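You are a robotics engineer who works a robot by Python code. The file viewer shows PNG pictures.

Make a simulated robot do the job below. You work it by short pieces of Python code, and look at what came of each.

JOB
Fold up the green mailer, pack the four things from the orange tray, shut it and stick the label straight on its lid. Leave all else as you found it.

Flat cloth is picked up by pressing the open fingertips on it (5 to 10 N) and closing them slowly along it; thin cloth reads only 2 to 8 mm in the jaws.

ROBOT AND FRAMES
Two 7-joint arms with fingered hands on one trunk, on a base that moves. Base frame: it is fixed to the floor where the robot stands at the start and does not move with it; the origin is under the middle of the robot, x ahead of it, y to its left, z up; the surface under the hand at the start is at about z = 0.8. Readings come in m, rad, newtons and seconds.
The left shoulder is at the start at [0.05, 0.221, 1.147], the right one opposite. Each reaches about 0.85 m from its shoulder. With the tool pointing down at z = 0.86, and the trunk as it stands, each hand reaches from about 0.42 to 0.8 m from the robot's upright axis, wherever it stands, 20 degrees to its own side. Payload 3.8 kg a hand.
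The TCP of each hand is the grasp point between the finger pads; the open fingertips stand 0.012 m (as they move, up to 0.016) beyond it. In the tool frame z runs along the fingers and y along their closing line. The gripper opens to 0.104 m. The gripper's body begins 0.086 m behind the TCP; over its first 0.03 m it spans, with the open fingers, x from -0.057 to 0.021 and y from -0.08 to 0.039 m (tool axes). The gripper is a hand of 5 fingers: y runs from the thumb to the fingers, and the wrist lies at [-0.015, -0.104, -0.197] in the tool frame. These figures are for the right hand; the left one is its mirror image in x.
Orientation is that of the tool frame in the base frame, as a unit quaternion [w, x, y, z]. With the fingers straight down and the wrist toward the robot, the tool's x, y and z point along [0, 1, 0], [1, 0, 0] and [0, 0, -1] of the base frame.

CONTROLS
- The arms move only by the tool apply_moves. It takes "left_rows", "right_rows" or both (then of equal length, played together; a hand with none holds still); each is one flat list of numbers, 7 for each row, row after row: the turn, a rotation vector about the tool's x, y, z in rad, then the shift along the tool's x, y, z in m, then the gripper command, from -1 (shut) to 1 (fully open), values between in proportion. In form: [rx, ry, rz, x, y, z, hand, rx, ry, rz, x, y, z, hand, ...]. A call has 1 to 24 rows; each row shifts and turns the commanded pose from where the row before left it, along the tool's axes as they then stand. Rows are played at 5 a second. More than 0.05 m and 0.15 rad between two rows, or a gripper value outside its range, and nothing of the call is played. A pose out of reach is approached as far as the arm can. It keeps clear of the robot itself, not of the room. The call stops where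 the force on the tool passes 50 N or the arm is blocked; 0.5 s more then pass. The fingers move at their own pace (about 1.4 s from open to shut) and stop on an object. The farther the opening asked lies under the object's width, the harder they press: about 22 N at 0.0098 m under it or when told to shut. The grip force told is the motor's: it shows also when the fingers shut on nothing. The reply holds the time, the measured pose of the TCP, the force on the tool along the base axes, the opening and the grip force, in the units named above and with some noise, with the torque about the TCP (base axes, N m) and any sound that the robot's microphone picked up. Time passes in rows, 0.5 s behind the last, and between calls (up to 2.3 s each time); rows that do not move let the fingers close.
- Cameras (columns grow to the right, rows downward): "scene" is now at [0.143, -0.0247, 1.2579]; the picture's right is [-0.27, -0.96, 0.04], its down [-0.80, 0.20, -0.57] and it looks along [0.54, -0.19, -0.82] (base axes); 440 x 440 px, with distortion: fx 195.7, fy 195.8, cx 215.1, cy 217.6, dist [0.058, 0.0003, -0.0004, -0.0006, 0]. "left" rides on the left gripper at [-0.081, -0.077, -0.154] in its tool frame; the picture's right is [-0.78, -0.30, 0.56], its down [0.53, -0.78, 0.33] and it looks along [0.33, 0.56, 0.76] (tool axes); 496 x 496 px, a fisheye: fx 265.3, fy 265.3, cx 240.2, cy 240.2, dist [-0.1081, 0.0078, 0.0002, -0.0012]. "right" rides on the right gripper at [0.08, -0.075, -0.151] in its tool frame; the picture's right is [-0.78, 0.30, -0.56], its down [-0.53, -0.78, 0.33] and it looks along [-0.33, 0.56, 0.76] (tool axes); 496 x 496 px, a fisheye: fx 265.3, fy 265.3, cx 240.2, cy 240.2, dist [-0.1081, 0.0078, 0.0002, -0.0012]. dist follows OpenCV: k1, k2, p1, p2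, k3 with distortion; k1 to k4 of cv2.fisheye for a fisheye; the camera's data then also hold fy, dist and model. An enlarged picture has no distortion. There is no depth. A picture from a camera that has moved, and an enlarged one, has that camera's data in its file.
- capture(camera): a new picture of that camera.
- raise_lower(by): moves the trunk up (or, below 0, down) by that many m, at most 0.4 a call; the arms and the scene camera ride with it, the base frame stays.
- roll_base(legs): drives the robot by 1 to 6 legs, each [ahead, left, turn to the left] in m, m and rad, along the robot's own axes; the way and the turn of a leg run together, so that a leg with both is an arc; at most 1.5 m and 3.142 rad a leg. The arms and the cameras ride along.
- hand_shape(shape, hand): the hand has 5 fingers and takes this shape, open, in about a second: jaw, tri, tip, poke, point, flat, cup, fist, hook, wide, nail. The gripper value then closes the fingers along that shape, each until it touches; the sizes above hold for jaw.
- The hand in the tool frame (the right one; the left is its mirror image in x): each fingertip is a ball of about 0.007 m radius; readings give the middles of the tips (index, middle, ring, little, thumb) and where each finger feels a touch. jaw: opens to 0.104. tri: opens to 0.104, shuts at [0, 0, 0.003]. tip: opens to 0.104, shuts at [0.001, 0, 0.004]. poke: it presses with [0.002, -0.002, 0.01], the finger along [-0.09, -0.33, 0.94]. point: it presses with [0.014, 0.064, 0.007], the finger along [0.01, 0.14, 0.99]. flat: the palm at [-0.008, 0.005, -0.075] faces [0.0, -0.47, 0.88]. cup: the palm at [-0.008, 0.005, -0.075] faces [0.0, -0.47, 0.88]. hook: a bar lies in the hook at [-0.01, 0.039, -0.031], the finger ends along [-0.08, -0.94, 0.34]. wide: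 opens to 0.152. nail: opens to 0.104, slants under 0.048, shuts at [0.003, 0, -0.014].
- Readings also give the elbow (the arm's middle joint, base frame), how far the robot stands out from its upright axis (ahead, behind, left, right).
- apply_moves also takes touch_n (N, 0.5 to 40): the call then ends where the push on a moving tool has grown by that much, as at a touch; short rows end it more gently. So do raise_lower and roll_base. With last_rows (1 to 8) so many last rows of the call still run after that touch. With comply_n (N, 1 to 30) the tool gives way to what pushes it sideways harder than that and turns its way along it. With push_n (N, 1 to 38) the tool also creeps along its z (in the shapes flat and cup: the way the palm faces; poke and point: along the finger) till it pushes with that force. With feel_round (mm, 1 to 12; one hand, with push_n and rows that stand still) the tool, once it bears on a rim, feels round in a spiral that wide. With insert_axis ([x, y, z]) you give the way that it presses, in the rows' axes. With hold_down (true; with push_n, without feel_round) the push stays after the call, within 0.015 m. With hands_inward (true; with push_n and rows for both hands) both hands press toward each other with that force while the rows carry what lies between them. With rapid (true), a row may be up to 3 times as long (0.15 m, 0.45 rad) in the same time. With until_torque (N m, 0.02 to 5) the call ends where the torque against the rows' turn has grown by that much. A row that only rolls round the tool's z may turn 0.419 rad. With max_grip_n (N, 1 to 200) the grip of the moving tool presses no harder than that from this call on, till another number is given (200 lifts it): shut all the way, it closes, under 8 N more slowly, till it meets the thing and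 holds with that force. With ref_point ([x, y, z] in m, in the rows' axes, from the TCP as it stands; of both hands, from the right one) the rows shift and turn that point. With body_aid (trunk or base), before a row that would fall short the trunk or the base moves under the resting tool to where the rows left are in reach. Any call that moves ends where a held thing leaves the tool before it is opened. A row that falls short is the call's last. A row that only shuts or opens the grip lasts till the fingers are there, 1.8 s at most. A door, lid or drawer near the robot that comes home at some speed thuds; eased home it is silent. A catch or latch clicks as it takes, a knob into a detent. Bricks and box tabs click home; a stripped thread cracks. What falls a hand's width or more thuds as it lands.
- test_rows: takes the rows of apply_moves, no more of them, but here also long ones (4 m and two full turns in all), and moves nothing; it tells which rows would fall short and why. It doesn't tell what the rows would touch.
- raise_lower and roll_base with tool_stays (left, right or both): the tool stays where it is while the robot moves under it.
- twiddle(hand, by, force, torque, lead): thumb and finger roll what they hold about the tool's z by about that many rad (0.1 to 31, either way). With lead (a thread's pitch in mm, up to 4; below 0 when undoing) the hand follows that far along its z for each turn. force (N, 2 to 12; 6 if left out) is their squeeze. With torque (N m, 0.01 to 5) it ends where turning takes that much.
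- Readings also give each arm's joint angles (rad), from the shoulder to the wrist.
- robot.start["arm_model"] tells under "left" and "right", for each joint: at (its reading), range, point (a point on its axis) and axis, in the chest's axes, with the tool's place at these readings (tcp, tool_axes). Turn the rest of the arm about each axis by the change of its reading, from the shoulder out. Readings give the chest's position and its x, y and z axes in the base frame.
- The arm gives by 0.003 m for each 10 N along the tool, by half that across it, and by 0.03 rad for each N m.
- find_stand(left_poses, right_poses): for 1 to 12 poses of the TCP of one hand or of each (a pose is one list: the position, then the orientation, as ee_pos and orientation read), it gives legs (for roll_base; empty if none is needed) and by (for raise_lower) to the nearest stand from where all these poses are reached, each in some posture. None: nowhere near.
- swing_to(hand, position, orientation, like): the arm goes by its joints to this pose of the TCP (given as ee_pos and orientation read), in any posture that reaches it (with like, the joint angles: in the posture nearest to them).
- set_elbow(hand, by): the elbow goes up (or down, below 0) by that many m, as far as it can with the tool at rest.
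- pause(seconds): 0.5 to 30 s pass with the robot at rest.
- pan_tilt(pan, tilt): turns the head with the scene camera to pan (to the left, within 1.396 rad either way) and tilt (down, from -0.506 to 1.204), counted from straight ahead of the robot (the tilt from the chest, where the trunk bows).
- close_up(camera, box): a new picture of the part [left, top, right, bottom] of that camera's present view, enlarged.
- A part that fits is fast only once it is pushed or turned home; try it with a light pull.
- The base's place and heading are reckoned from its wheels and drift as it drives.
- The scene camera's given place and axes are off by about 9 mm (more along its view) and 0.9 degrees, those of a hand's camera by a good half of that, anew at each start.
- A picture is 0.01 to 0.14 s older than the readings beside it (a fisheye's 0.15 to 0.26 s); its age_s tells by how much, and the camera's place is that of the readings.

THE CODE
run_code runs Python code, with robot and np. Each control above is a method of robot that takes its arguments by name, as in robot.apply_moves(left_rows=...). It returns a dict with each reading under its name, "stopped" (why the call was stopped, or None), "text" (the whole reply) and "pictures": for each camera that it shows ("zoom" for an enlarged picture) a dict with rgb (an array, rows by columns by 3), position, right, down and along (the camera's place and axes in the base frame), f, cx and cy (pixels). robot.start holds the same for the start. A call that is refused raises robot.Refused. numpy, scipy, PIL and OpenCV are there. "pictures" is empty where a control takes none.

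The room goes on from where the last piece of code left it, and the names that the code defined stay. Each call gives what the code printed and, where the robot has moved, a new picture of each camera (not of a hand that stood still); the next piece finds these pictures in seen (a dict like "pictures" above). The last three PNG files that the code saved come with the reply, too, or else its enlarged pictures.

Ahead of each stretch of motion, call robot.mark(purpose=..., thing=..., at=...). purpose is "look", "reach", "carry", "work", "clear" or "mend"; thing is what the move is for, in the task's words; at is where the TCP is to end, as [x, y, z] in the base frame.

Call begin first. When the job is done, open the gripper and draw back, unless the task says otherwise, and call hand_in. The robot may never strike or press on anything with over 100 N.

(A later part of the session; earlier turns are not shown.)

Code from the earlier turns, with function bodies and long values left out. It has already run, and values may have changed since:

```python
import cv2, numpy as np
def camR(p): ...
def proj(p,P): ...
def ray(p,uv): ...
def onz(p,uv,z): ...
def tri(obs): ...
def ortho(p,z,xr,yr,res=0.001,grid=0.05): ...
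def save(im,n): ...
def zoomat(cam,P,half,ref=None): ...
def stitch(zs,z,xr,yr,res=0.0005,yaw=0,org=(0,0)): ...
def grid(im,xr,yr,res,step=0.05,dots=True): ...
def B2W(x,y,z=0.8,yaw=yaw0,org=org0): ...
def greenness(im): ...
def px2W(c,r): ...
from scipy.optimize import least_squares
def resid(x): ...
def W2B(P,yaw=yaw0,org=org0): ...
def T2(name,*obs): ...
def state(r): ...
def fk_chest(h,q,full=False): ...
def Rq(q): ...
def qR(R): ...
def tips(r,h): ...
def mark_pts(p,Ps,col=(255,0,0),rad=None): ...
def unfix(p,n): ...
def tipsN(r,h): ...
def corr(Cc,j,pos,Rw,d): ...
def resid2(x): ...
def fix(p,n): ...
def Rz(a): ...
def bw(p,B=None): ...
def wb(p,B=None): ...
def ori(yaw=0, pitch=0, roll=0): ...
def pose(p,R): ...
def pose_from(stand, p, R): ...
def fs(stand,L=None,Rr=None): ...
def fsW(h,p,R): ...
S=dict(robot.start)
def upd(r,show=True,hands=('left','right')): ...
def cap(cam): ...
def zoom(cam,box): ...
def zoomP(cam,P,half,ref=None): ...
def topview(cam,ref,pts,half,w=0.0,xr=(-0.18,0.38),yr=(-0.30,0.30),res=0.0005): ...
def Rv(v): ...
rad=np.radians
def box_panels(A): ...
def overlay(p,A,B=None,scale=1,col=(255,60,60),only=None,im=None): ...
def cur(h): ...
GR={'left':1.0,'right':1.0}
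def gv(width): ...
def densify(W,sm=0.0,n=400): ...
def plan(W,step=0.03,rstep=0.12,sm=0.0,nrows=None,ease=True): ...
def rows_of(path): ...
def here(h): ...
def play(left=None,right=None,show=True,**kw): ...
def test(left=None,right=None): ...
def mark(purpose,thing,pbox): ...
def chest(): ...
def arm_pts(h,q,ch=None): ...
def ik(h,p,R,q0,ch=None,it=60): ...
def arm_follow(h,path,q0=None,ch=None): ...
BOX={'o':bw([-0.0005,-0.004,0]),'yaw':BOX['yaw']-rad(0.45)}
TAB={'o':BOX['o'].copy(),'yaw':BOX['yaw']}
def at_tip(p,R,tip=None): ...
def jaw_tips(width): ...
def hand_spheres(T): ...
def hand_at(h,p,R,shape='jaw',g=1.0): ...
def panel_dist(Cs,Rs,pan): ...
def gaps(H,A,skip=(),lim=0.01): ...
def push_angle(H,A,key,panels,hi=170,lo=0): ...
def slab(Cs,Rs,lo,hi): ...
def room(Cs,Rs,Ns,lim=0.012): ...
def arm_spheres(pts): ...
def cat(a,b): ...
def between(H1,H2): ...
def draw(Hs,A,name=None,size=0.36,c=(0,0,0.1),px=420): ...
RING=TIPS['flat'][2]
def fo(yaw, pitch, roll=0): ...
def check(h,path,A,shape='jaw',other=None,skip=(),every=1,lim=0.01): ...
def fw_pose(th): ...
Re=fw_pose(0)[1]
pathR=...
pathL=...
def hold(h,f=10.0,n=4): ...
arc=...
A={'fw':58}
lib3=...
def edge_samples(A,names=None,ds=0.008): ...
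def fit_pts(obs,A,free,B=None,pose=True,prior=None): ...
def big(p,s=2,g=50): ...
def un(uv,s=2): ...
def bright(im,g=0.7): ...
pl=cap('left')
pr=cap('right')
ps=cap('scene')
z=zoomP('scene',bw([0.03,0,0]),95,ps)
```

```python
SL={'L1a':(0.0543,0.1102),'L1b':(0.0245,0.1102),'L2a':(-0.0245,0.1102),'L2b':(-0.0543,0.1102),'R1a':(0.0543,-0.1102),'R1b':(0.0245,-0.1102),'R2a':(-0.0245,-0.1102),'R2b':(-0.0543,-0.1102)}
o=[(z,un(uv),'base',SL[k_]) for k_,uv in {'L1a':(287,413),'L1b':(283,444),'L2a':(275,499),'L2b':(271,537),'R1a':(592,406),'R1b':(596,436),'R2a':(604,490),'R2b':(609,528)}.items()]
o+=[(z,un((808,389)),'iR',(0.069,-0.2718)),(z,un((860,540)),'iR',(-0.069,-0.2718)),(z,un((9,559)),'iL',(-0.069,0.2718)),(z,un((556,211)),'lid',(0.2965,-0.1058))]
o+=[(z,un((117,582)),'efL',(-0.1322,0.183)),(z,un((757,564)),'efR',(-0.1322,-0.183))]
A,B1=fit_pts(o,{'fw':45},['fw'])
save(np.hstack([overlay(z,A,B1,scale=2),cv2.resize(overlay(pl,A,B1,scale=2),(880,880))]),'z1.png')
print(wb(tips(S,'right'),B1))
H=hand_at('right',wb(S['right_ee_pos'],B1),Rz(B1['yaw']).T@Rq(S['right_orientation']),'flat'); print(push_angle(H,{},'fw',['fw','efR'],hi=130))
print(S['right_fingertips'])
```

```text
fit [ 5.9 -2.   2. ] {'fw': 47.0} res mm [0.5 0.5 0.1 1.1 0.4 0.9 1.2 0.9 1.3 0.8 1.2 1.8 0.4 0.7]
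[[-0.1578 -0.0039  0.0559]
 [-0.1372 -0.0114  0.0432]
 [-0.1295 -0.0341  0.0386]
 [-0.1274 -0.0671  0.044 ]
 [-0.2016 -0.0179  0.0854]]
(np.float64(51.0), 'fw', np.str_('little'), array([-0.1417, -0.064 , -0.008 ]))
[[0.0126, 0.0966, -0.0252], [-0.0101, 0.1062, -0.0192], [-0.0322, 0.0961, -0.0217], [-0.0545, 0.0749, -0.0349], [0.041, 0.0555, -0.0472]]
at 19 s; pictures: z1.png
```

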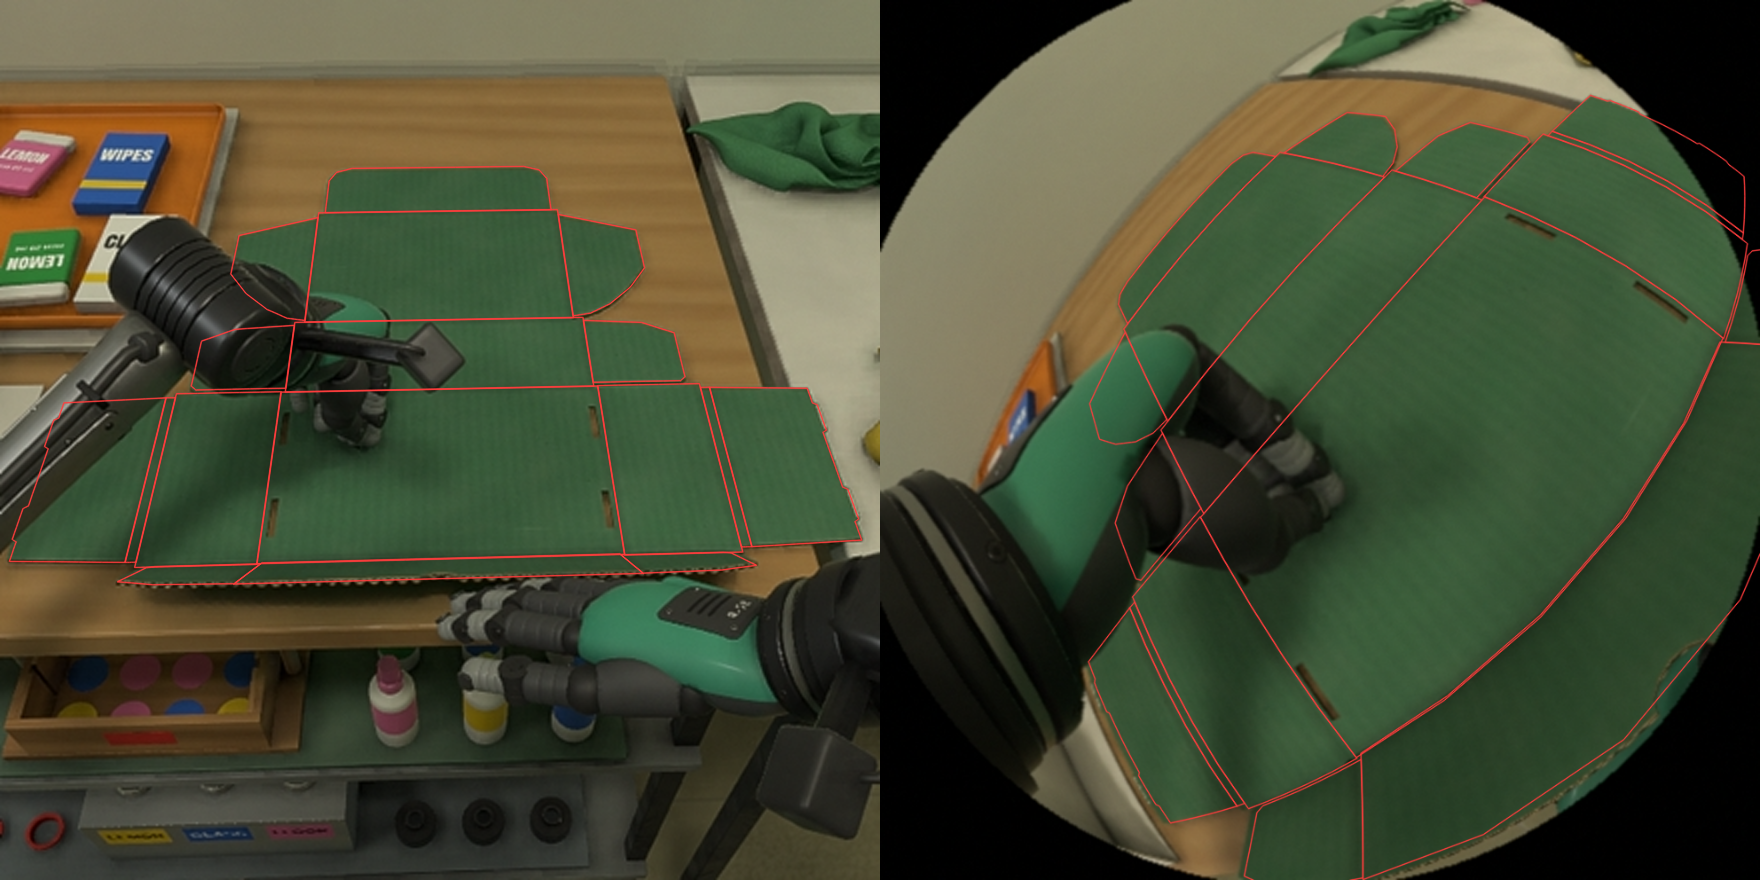

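```python
BOX=B1
def fw_pose(th):
    r_=0.057+0.004*min(th/60,1); off=0.0085; t=rad(th)
    tip=np.array([-0.0755-r_*np.cos(t)-off*np.sin(t),-0.034,-0.001+r_*np.sin(t)-off*np.cos(t)])
    R=fo(np.interp(th,[0,112],[56,50]),np.interp(th,[0,30,112],[8,6,-6]),np.interp(th,[0,112],[24,16]))
    return (at_tip(tip,R,RING),R,1.0)
arc=plan([here('right')]+[fw_pose(t) for t in range(60,117,7)],step=0.011,sm=0.006)
HL=hand_at('left',*cur('left'),'jaw',-1); print(between(hand_at('right',*arc[-1][:2],'flat'),HL),gaps(HL,{'fw':118}))
mark('work','green mailer',arc[-1][0])
r=play(right=arc+[arc[-1]]*3)
pl=cap('left'); pr=cap('right'); ps=cap('scene'); z=zoomP('scene',bw([0.03,0,0]),95,ps)
A={'fw':115}
save(np.hstack([overlay(z,A,scale=2),cv2.resize(overlay(pl,A,scale=2),(880,880))]),'z1.png')
```

```text
index-cam 47 ['base:index -1.2']
t 21.8 stopped: None
  left box [0.0198 0.0559 0.014 ] F [ 3.6911  0.6524 19.5   ] w 0.0001 gf 21.9 q [0.712, 0.44, -0.716, 1.752, 0.408, -1.297, 0.501]
  right box [-0.1535 -0.0739  0.0581] F [-2.9973 -0.5162 -0.2   ] w 0.0 gf 0.1 q [0.557, 0.663, -0.611, 2.18, 0.977, -1.442, 0.244]
  | left_mean force: [4.01, -0.73, 19.97]
  | left_touch: [[-0.0053, 0.0045, 0.0085], -, -, -, -]
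  | right_mean force: [-3.43, -0.03, 0.67]
  | right_touch: [-, -, [-0.0362, 0.1041, -0.021], -, -]
  | right joints allow a turn about the tool's z of: [2.443, -3.316]
  err right [ 1.5385 -0.5917  3.6655] mm 0.5 deg
at 22 s; pictures: scene, right, z1.png
```

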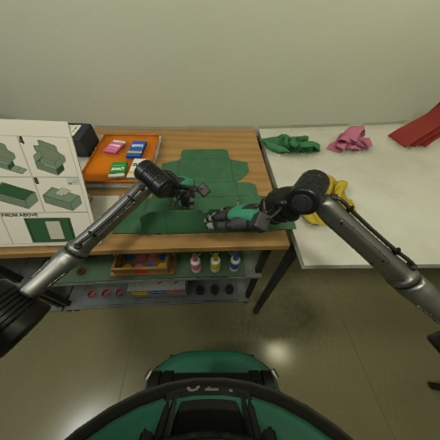

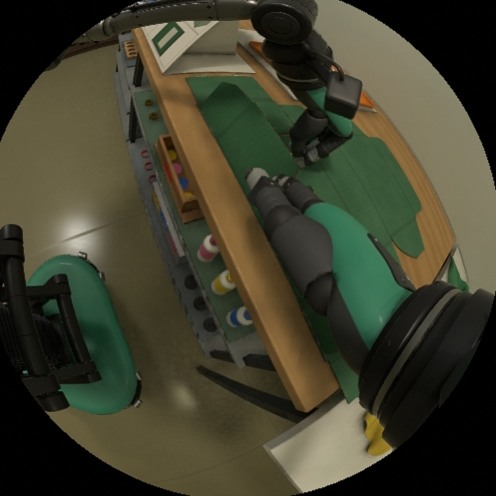

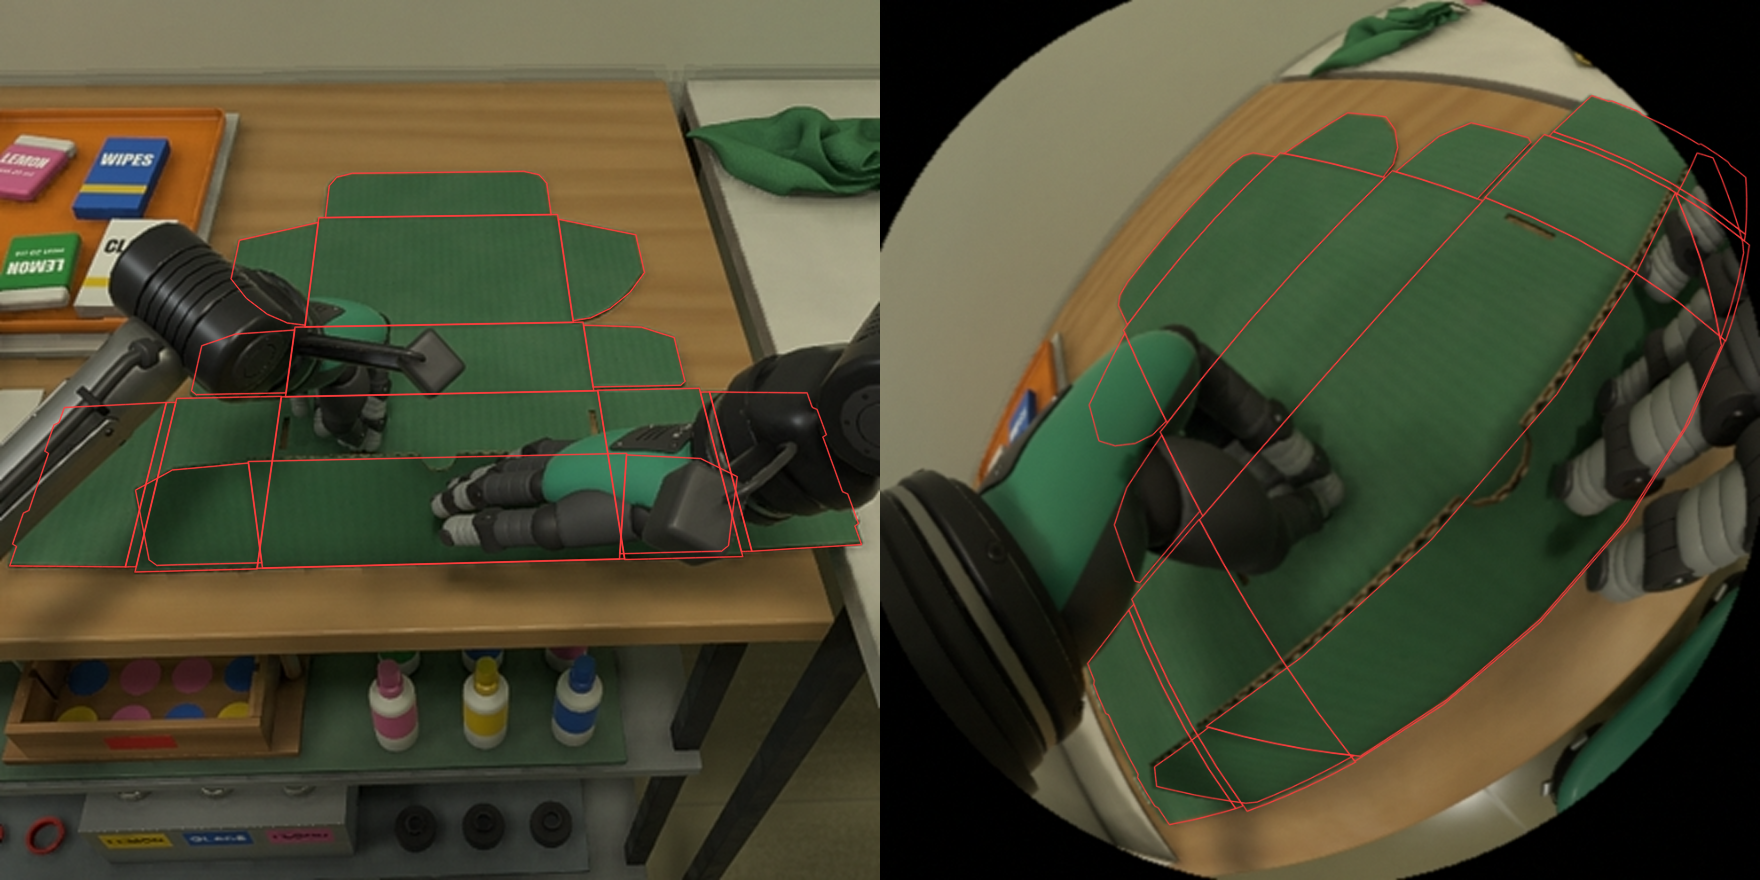

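```python
arc=plan([here('right')]+[fw_pose(t) for t in (108,100,92,84)],step=0.012,sm=0.006)
mark('clear','green mailer',arc[-1][0])
r=play(right=arc+[arc[-1]]*4)
pl=cap('left'); pr=cap('right'); ps=cap('scene'); z=zoomP('scene',bw([0.03,0,0]),95,ps)
A={'fw':88}
save(np.hstack([overlay(z,A,scale=2),cv2.resize(overlay(pl,A,scale=2),(880,880))]),'z1.png')
```

```text
t 23.9 stopped: None
  left box [0.0198 0.0558 0.014 ] F [ 3.6296  0.525  19.6   ] w 0.0001 gf 22.1 q [0.712, 0.442, -0.716, 1.752, 0.41, -1.297, 0.501]
  right box [-0.1891 -0.0733  0.0474] F [-1.6095 -0.2438  0.6   ] w 0.0 gf 0.0 q [0.394, 0.752, -0.555, 2.304, 0.981, -1.326, 0.255]
  | left_mean force: [3.79, -0.73, 19.78]
  | left_touch: [[-0.0051, 0.0044, 0.008], -, -, -, -]
  | right_mean force: [-1.56, 0.48, 0.28]
  | right_touch: [-, -, -, [-0.0592, 0.0813, -0.0336], -]
  | right joints allow a turn about the tool's z of: [1.047, -3.491]
  err right [-0.5493  0.3535 -3.1289] mm 0.3 deg
at 24 s; pictures: scene, right, z1.png
```

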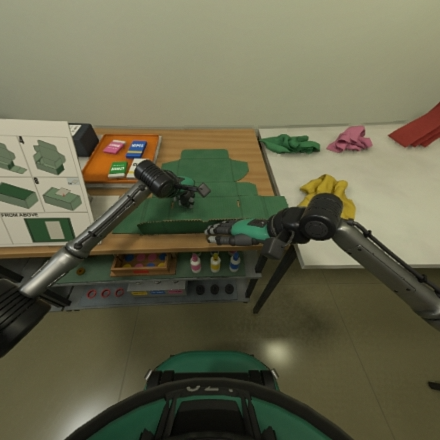

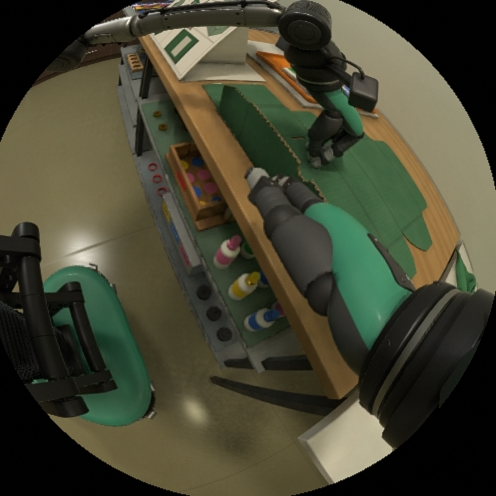

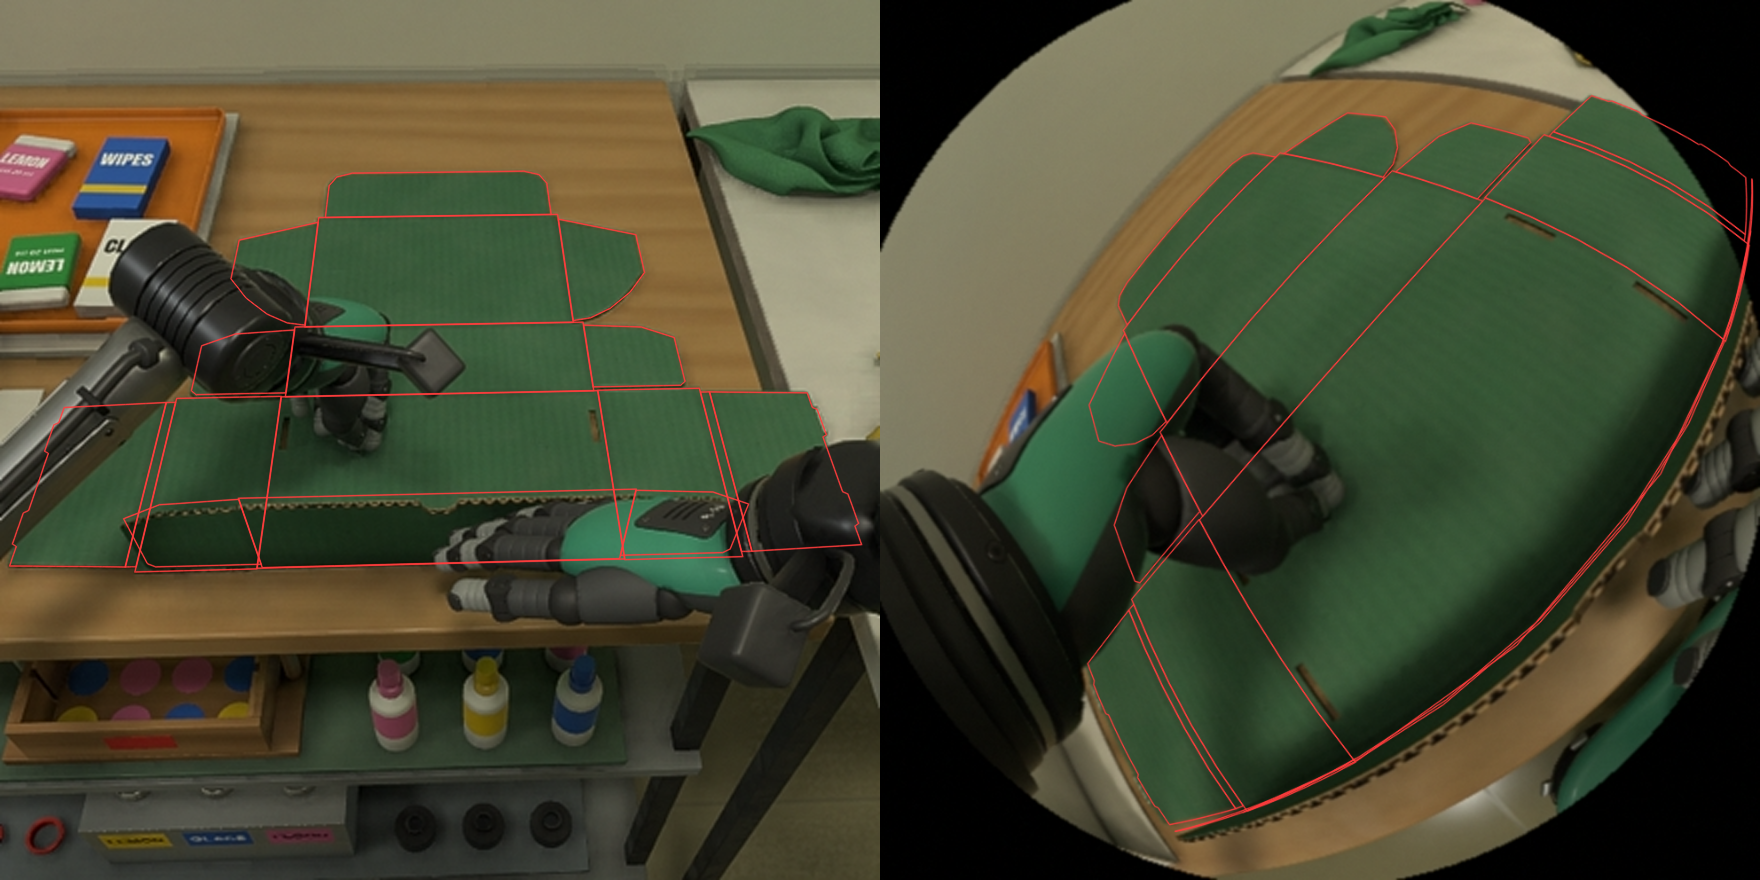

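```python
def about(p,R,pt_tool,Rn):
    c=p+R@np.array(pt_tool); return c-Rn@np.array(pt_tool)
pL,RL,gL=here('left'); NAIL_L=np.array([-0.005,0.004,0.0135])
RLn=ori(-15,-18); pLn=about(pL,RL,NAIL_L,RLn)
HLn=hand_at('left',pLn,RLn,'jaw',-1)
print([(t,gaps(HLn,{'fw':t},('base',),0.02)) for t in (120,135,150,165,175)])
def fw_pose(th):
    r_=0.061; off=0.0085; t=rad(th)
    tip=np.array([-0.0755-r_*np.cos(t)-off*np.sin(t),-0.034,-0.001+r_*np.sin(t)-off*np.cos(t)])
    R=fo(np.interp(th,[0,112,160],[56,50,46]),np.interp(th,[0,30,112,160],[8,6,-6,-14]),np.interp(th,[0,112,160],[24,16,8]))
    return (at_tip(tip,R,RING),R,1.0)
for th in (100,115,130,140,150,155,160):
    p,R,g=fw_pose(th); H=hand_at('right',p,R,'flat')
    a=push_angle(H,{},'fw',['fw','efR'],hi=178); print(th,a,between(H,HLn),gaps(H,{'fw':a[0]},lim=0.006))
arc=plan([here('right')]+[fw_pose(t) for t in range(92,157,8)],step=0.012,sm=0.006)
test(right=arc,left=plan([(pL,RL,gL),(pLn,RLn,gL)],nrows=5))
```

```text
[(120, ['bw:middle 11.1']), (135, ['fw:thumb 19.6', 'bw:middle 11.1']), (150, ['fw:thumb 8.3', 'bw:middle 11.1']), (165, ['fw:thumb 7.5', 'bw:middle 11.1']), (175, ['fw:thumb 12.3', 'bw:middle 11.1'])]
100 (np.float64(103.0), 'fw', np.str_('ring'), array([-0.1365, -0.0306, -0.0076])) middle-thumb 85 ['fw:ring 0.1']
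115 (np.float64(118.0), 'fw', np.str_('ring'), array([-0.1374, -0.0306, -0.0077])) middle-thumb 72 ['fw:ring 0.3']
130 (np.float64(133.0), 'fw', np.str_('ring'), array([-0.1382, -0.0307, -0.008 ])) middle-thumb 63 ['fw:ring 0.6']
140 (np.float64(143.0), 'fw', np.str_('ring'), array([-0.1387, -0.0307, -0.0084])) middle-thumb 59 ['fw:ring 1.0']
150 (np.float64(152.0), 'fw', np.str_('ring'), array([-0.1393, -0.0307, -0.0076])) middle-thumb 57 ['fw:ring 0.2']
155 (np.float64(157.0), 'fw', np.str_('ring'), array([-0.1395, -0.0307, -0.0078])) middle-thumb 56 ['fw:ring 0.5']
160 (np.float64(162.0), 'fw', np.str_('ring'), array([-0.1397, -0.0307, -0.0081])) middle-thumb 56 ['fw:ring 0.7']
TEST 8 rows: every row is in reach
left fingertips at the last pose, as now bent (base frame): [[0.511, -0.116, 0.798], [0.521, -0.102, 0.799], [0.532, -0.089, 0.801], [0.547, -0.08, 0.812], [0.514, -0.108, 0.802]]
right fingertips at the last pose, as now bent (base frame): [[0.426, -0.139, 0.841], [0.442, -0.156, 0.83], [0.443, -0.18, 0.833], [0.434, -0.208, 0.849], [0.385, -0.128, 0.875]]
at 24 s; pictures: scene
```

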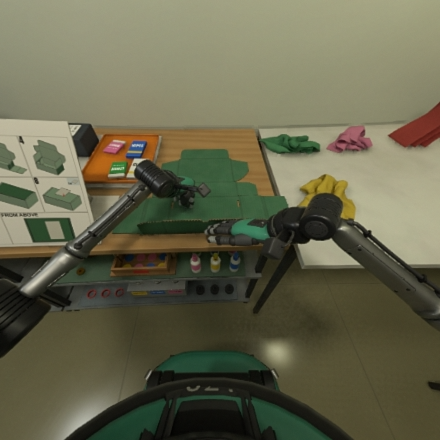

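```python
Ls=[(about(pL,RL,NAIL_L,ori(-15,a_)),ori(-15,a_),gL) for a_ in np.linspace(0,-18,5)]
arc1=plan([here('right')]+[fw_pose(t) for t in range(92,133,8)],nrows=5,sm=0.006,ease=False)
mark('work','green mailer',fw_pose(156)[0])
r=play(left=Ls,right=arc1)
arc2=plan([arc1[-1]]+[fw_pose(t) for t in (140,148,156)],nrows=5,ease=False)
r=play(right=arc2+[arc2[-1]]*3,touch_n=8.0)
pl=cap('left'); pr=cap('right'); ps=cap('scene'); z=zoomP('scene',bw([0.03,0,0]),95,ps)
A={'fw':157}
save(np.hstack([overlay(z,A,scale=2),cv2.resize(overlay(pl,A,scale=2),(880,880))]),'z1.png')
r=upd(robot.pause(seconds=2.0))
```

```text
t 25.4 stopped: None
  left box [0.0255 0.0532 0.0132] F [ 6.0451 -0.3268 17.8   ] w 0.0001 gf 21.9 q [0.918, 0.29, -0.73, 1.436, 0.576, -1.548, 0.391]
  right box [-0.1405 -0.0728  0.0531] F [-3.5067 -0.2703  2.    ] w 0.0 gf 0.1 q [0.639, 0.62, -0.672, 2.115, 0.939, -1.504, 0.244]
  | left_touch: [[-0.0027, 0.0019, 0.0066], -, -, -, -]
  | right_touch: [-, -, [-0.0357, 0.105, -0.0227], -, -]
  | left joints allow a turn about the tool's z of: [1.396, -1.571]
  | right joints allow a turn about the tool's z of: [2.618, -3.142]
  err left [ 1.4813 -1.2303 -1.465 ] mm 2.2 deg
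  err right [-1.099   1.1304  2.9972] mm 0.6 deg
t 26.9 stopped: stopped in row 5 (right hand): the force on the tool changed by as much as was asked; the commanded pose now lies on the row's line, as far along as the tool got
  left box [0.0273 0.0536 0.0153] F [0.4018 0.6698 2.6   ] w 0.0001 gf 21.8 q [0.92, 0.291, -0.728, 1.442, 0.572, -1.546, 0.393]
  right box [-0.1281 -0.0738  0.0475] F [-1.5525  0.1997  2.    ] w 0.0 gf 0.2 q [0.672, 0.6, -0.702, 2.077, 0.908, -1.513, 0.223]
  | right_touch: [-, -, [-0.0418, 0.107, -0.0271], -, -]
  | right joints allow a turn about the tool's z of: [2.443, -2.967]
  | stopped in row 5 (right hand): the force on the tool changed by as much as was asked; the commanded pose now lies on the row's line, as far along as the tool got
  err right [-6.852   0.8901 11.542 ] mm 3.4 deg
t 28.9 stopped: None
  left box [0.0273 0.0536 0.0152] F [-0.3074 -0.6368  3.3   ] w 0.0001 gf 22.2 q [0.918, 0.291, -0.728, 1.44, 0.574, -1.546, 0.393]
  right box [-0.1282 -0.0736  0.0475] F [-1.2033  0.1097  2.3   ] w 0.0 gf 0.0 q [0.672, 0.599, -0.702, 2.075, 0.908, -1.511, 0.225]
  | left_mean force: [0.45, -0.61, 3.4]
  | right_mean force: [-1.13, 0.02, 2.23]
  | right_touch: [-, -, [-0.0353, 0.1017, -0.0191], -, -]
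at 29 s; pictures: scene, right, left, z1.png
```

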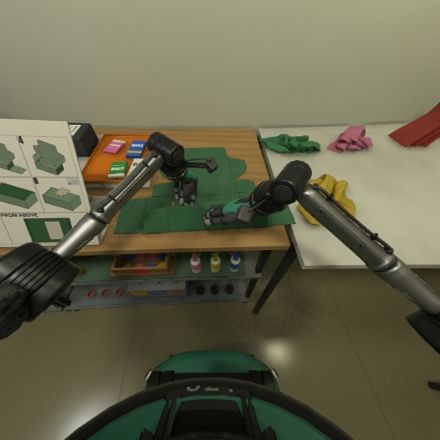

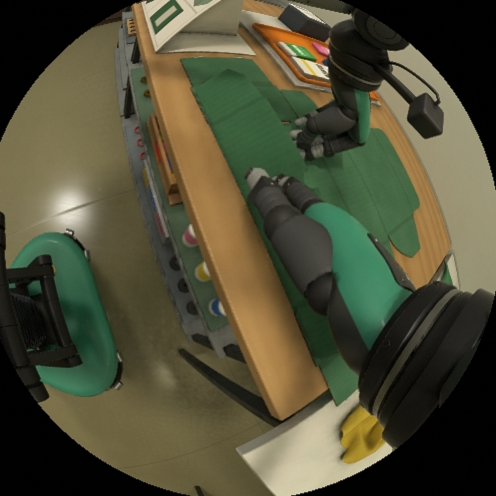

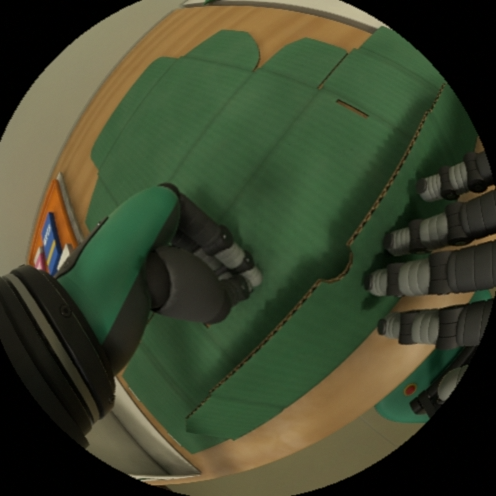

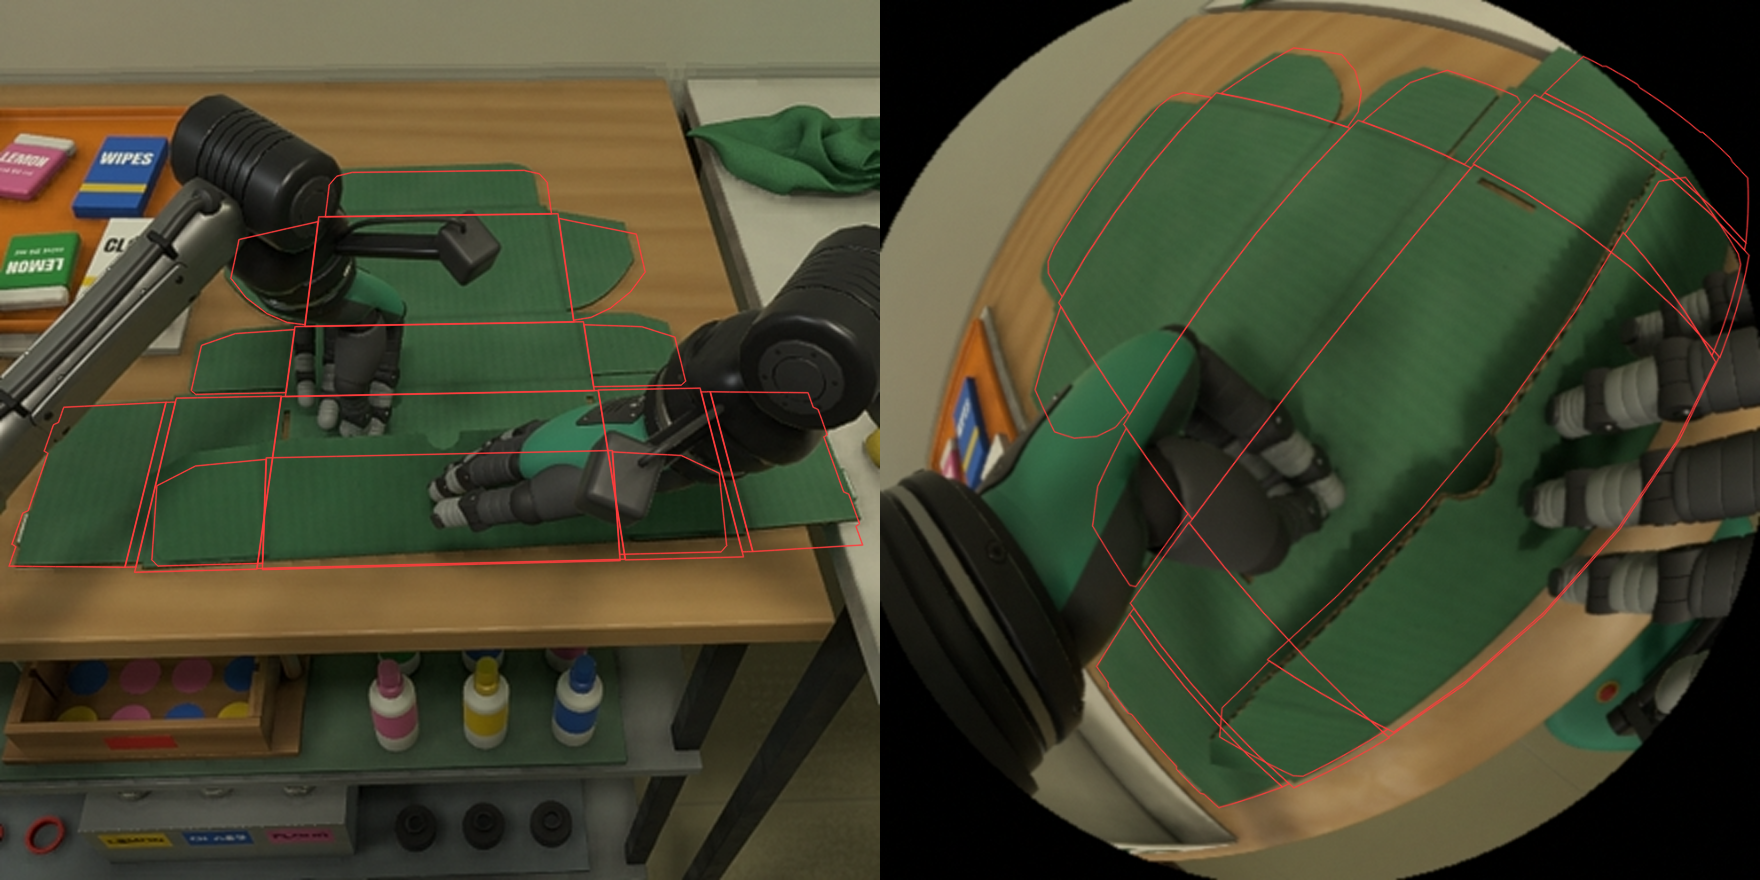

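```python
pl=cap('left'); pr=cap('right'); ps=cap('scene'); z=zoomP('scene',bw([0.03,0,0]),95,ps)
save(np.hstack([bright(big(z)),bright(cv2.resize(big(pl),(880,880)))]),'z1.png'); print(S['right_fingertips'])
```

```text
[[0.0126, 0.0966, -0.0252], [-0.0101, 0.1062, -0.0192], [-0.031, 0.0942, -0.0205], [-0.0539, 0.0734, -0.0332], [0.041, 0.0555, -0.0472]]
at 29 s; pictures: z1.png
```

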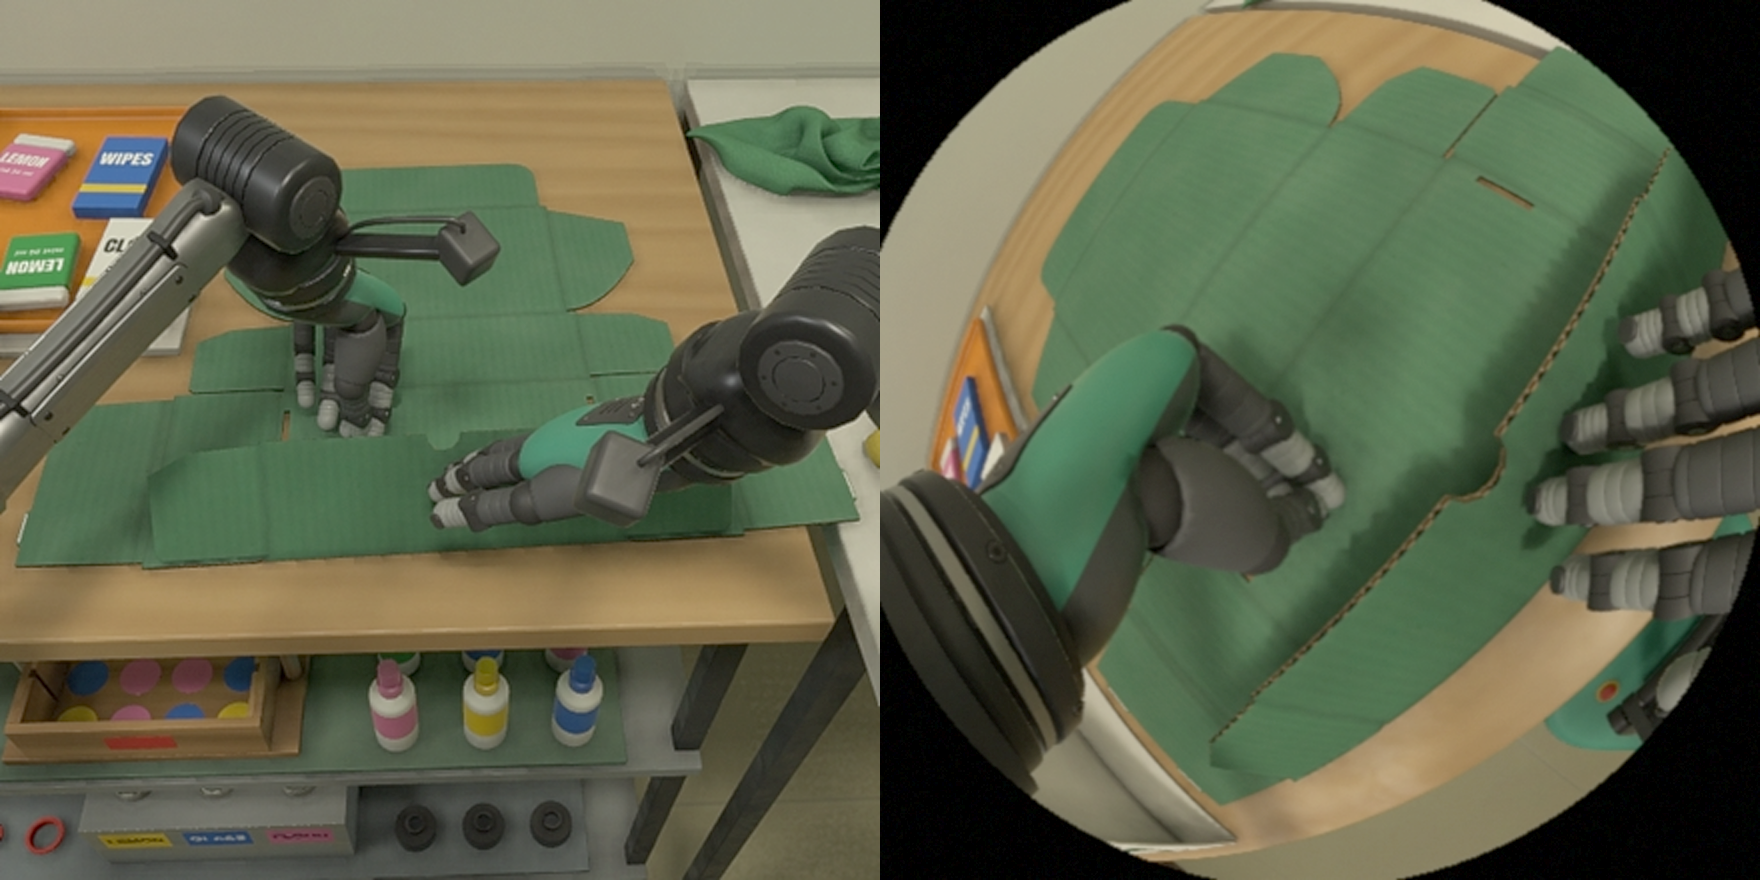

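```python
sl=880/496
o=[(z,un((287,411)),'base',SL['L1a']),(z,un((590,397)),'base',SL['R1a']),(z,un((857,519)),'iR',(-0.069,-0.2718)),(z,un((16,565)),'iL',(-0.069,0.2718)),(z,un((546,206)),'lid',(0.2965,-0.1058)),(z,un((625,223)),'wR',(0.2652,-0.1715)),
   (pl,un((1479-880,179),sl),'base',SL['R1a']),(pl,un((1533-880,205),sl),'base',SL['R1b']),
   (z,un((148,479)),'efL',(-0.1322,0.183)),(pl,un((1211-880,742),sl),'efL',(-0.145,0.159)),(z,un((428,434)),'fw',(-0.1495,0.0105)),(z,un((459,432)),'fw',(-0.1495,-0.0105)),
   (pl,un((1446-880,496),sl),'fw',(-0.1495,0.0105)),(pl,un((1499-880,430),sl),'fw',(-0.1495,-0.0105))]
A,B1=fit_pts(o,{'fw':135},['fw'])
save(np.hstack([overlay(z,A,B1,scale=2),cv2.resize(overlay(pl,A,B1,scale=2),(880,880))]),'z1.png')
```

```text
fit [10.3 -1.7  2.1] {'fw': 133.2} res mm [0.1 0.2 1.3 0.2 1.5 0.8 0.8 1.1 1.7 0.9 1.9 1.7 1.8 2.2]
at 29 s; pictures: z1.png
```

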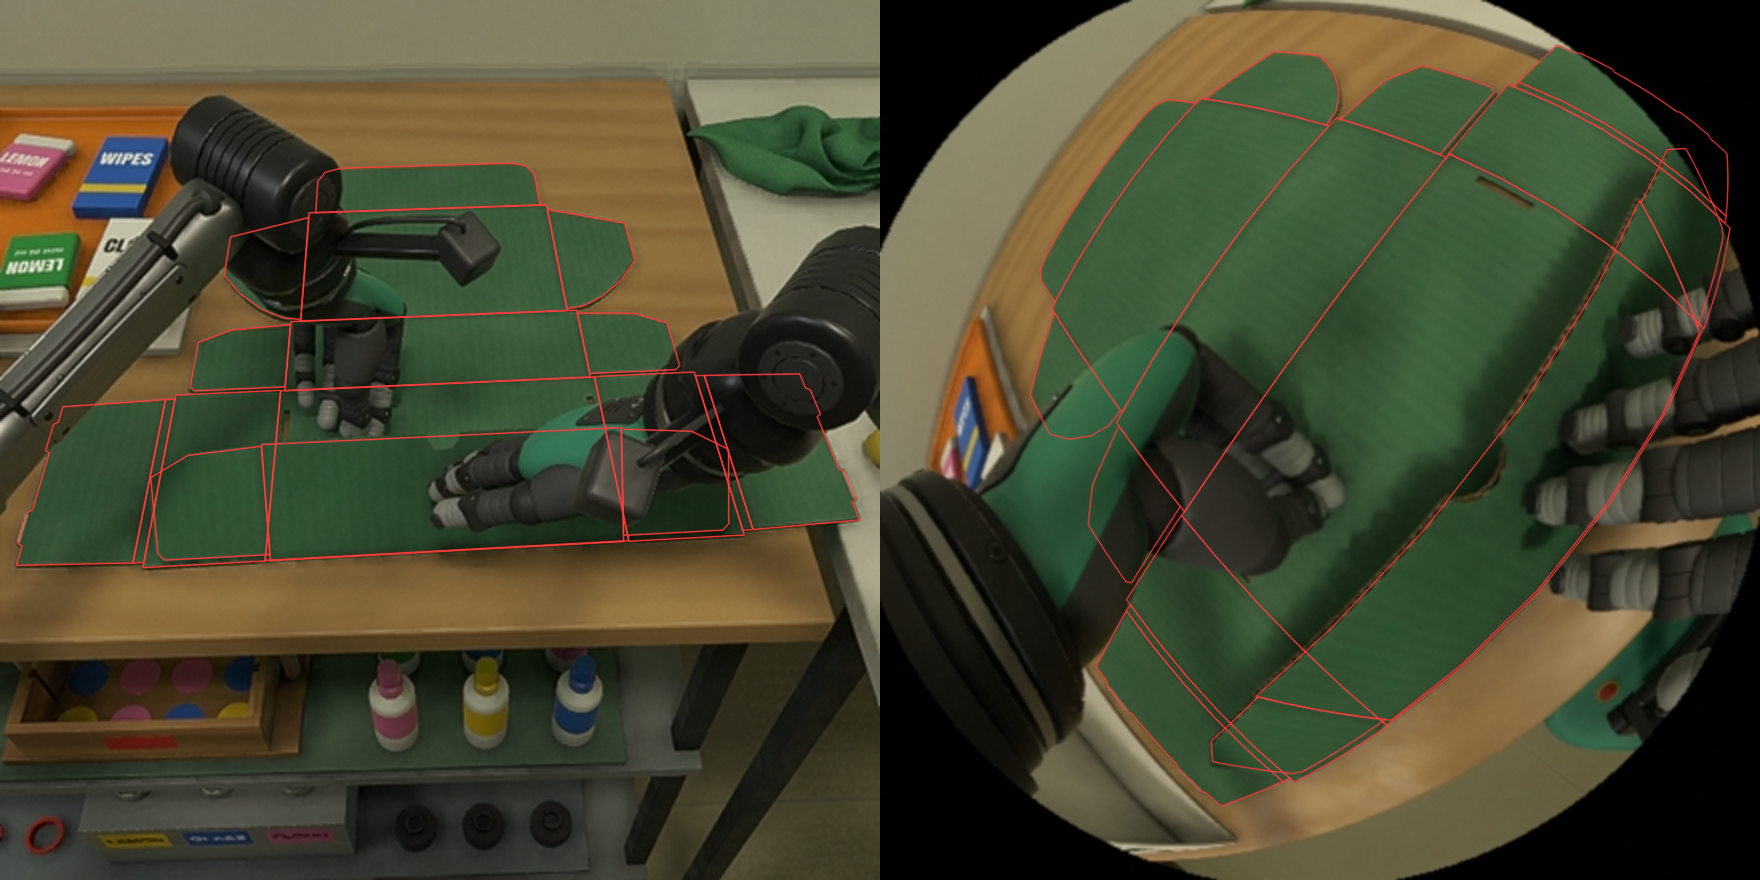

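```python
BOX=B1
r=hold('left',18.0,4)
r=upd(robot.pause(seconds=3.0)); print(S['right_fingertips'])
```

```text
t 30.2 stopped: None
  left box [0.0202 0.0549 0.0152] F [ 5.736 -0.948 16.1  ] w 0.0001 gf 21.6 q [0.913, 0.293, -0.726, 1.442, 0.567, -1.532, 0.393]
  right box [-0.142  -0.067   0.0469] F [-2.0949 -0.3337  0.3   ] w 0.0 gf 0.0 q [0.672, 0.599, -0.703, 2.072, 0.909, -1.515, 0.223]
  | left_mean force: [3.6, -1.62, 13.76]
  | left_touch: [[-0.003, 0.0023, 0.0063], -, -, -, -]
  | right_mean force: [-1.9, 0.75, 1.48]
  | right_touch: [-, -, [-0.0377, 0.1062, -0.0281], -, -]
  | left joints allow a turn about the tool's z of: [1.396, -1.571]
t 33.2 stopped: None
  left box [0.0202 0.0549 0.0152] F [ 4.0075 -0.4357 15.7   ] w 0.0001 gf 21.9 q [0.913, 0.293, -0.726, 1.442, 0.567, -1.532, 0.393]
  right box [-0.1425 -0.0671  0.0482] F [-1.9542 -1.1275  0.8   ] w 0.0 gf 0.0 q [0.672, 0.597, -0.703, 2.073, 0.908, -1.517, 0.225]
  | left_mean force: [4.61, -1.86, 16.3]
  | right_mean force: [-1.92, 0.19, 1.48]
  | right_touch: [-, -, [-0.0369, 0.1051, -0.026], -, -]
[[0.0126, 0.0966, -0.0252], [-0.0101, 0.1062, -0.0192], [-0.0336, 0.0985, -0.029], [-0.0537, 0.0732, -0.0326], [0.041, 0.0555, -0.0472]]
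at 33 s; pictures: scene
```

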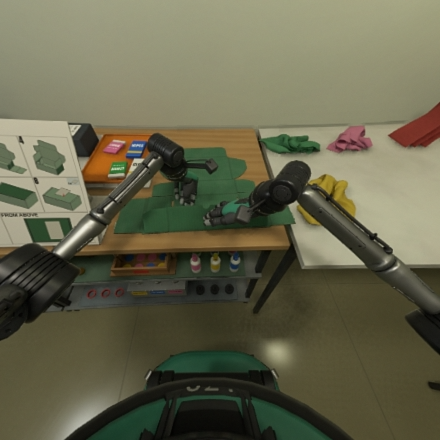

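```python
arc=plan([here('right')]+[fw_pose(t) for t in (125,115,105,95,85,75,65,58)],step=0.016,sm=0.006)
mark('clear','green mailer',arc[-1][0])
r=play(right=arc+[arc[-1]]*3); print(S['right_fingertips'])
pl=cap('left'); pr=cap('right'); ps=cap('scene'); z=zoomP('scene',bw([0.03,0,0]),95,ps)
A={'fw':70}
save(np.hstack([overlay(z,A,scale=2),cv2.resize(overlay(pr,A,scale=2),(880,880))]),'z1.png')
```

```text
t 35.3 stopped: None
  left box [0.0202 0.0549 0.0151] F [ 3.066  -0.0988 16.3   ] w 0.0001 gf 22.3 q [0.913, 0.293, -0.726, 1.443, 0.567, -1.534, 0.393]
  right box [-0.2116 -0.0737  0.0337] F [ 0.0069  0.3162 -0.1   ] w 0.0 gf 0.0 q [0.271, 0.824, -0.49, 2.304, 1.065, -1.185, 0.122]
  | left_mean force: [4.18, -1.75, 16.41]
  | right_mean force: [0.03, 0.33, -0.37]
  | right joints allow a turn about the tool's z of: [1.222, -3.491]
  err right [1.0418 0.1278 0.2821] mm 0.2 deg
[[0.0126, 0.0966, -0.0252], [-0.0101, 0.1062, -0.0192], [-0.0319, 0.0949, -0.0193], [-0.0535, 0.0722, -0.0322], [0.041, 0.0555, -0.0472]]
at 35 s; pictures: scene, right, z1.png
```

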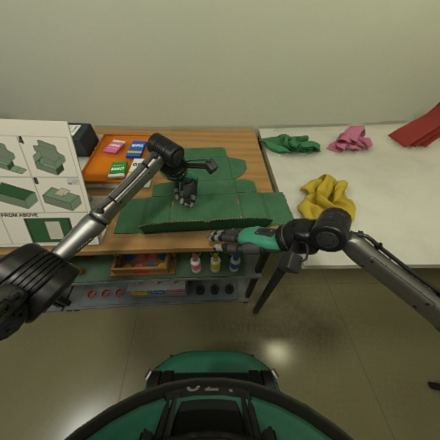

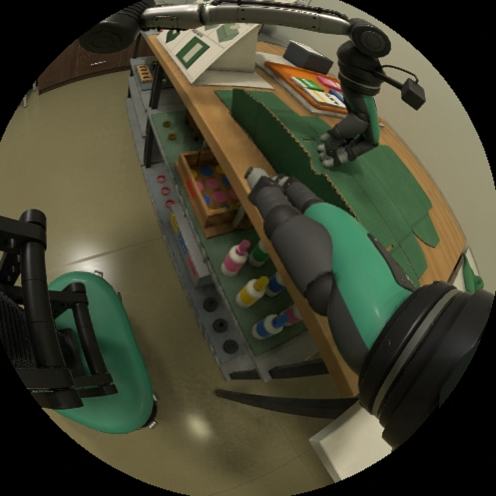

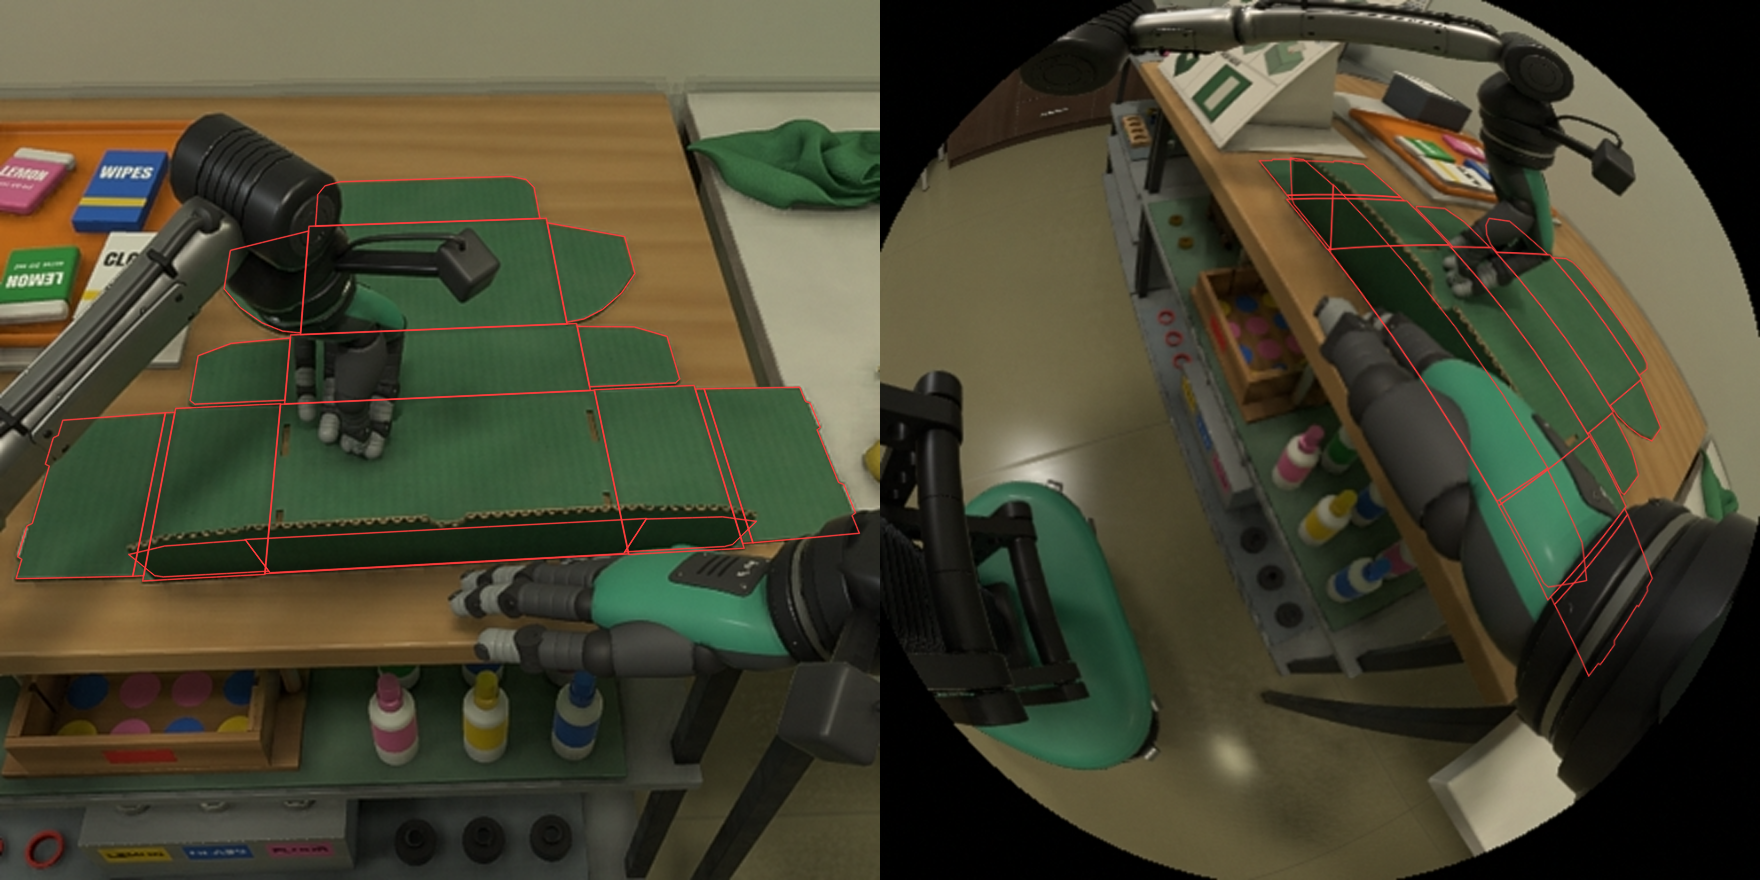

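```python
o=[(z,un((428,519)),'fw',(-0.1495,0.0105),0.001),(z,un((460,517)),'fw',(-0.1495,-0.0105),0.001),(z,un((128,549)),'efL',(-0.1322,0.183),0.001),(z,un((755,515)),'efR',(-0.1322,-0.183),0.001)]
A,_=fit_pts(o,{'fw':80},['fw'],pose=False)
zz=zoomP('scene',bw([-0.085,0.0,0.07]),22,ps); z2=zoomP('right',bw([-0.085,0.0,0.07]),40,pr)
save(np.hstack([bright(overlay(zz,A,scale=2)),bright(cv2.resize(overlay(z2,A,scale=2),(880,880)))]),'z1.png')
print(wb(BOX['o'],TAB),np.degrees(BOX['yaw']-TAB['yaw']))
```

```text
fit [] {'fw': 75.2} res mm [0.6 3.3 1.1 0.4]
[ 0.0163 -0.0034  0.    ] 4.021744145474623
at 35 s; pictures: z1.png
```

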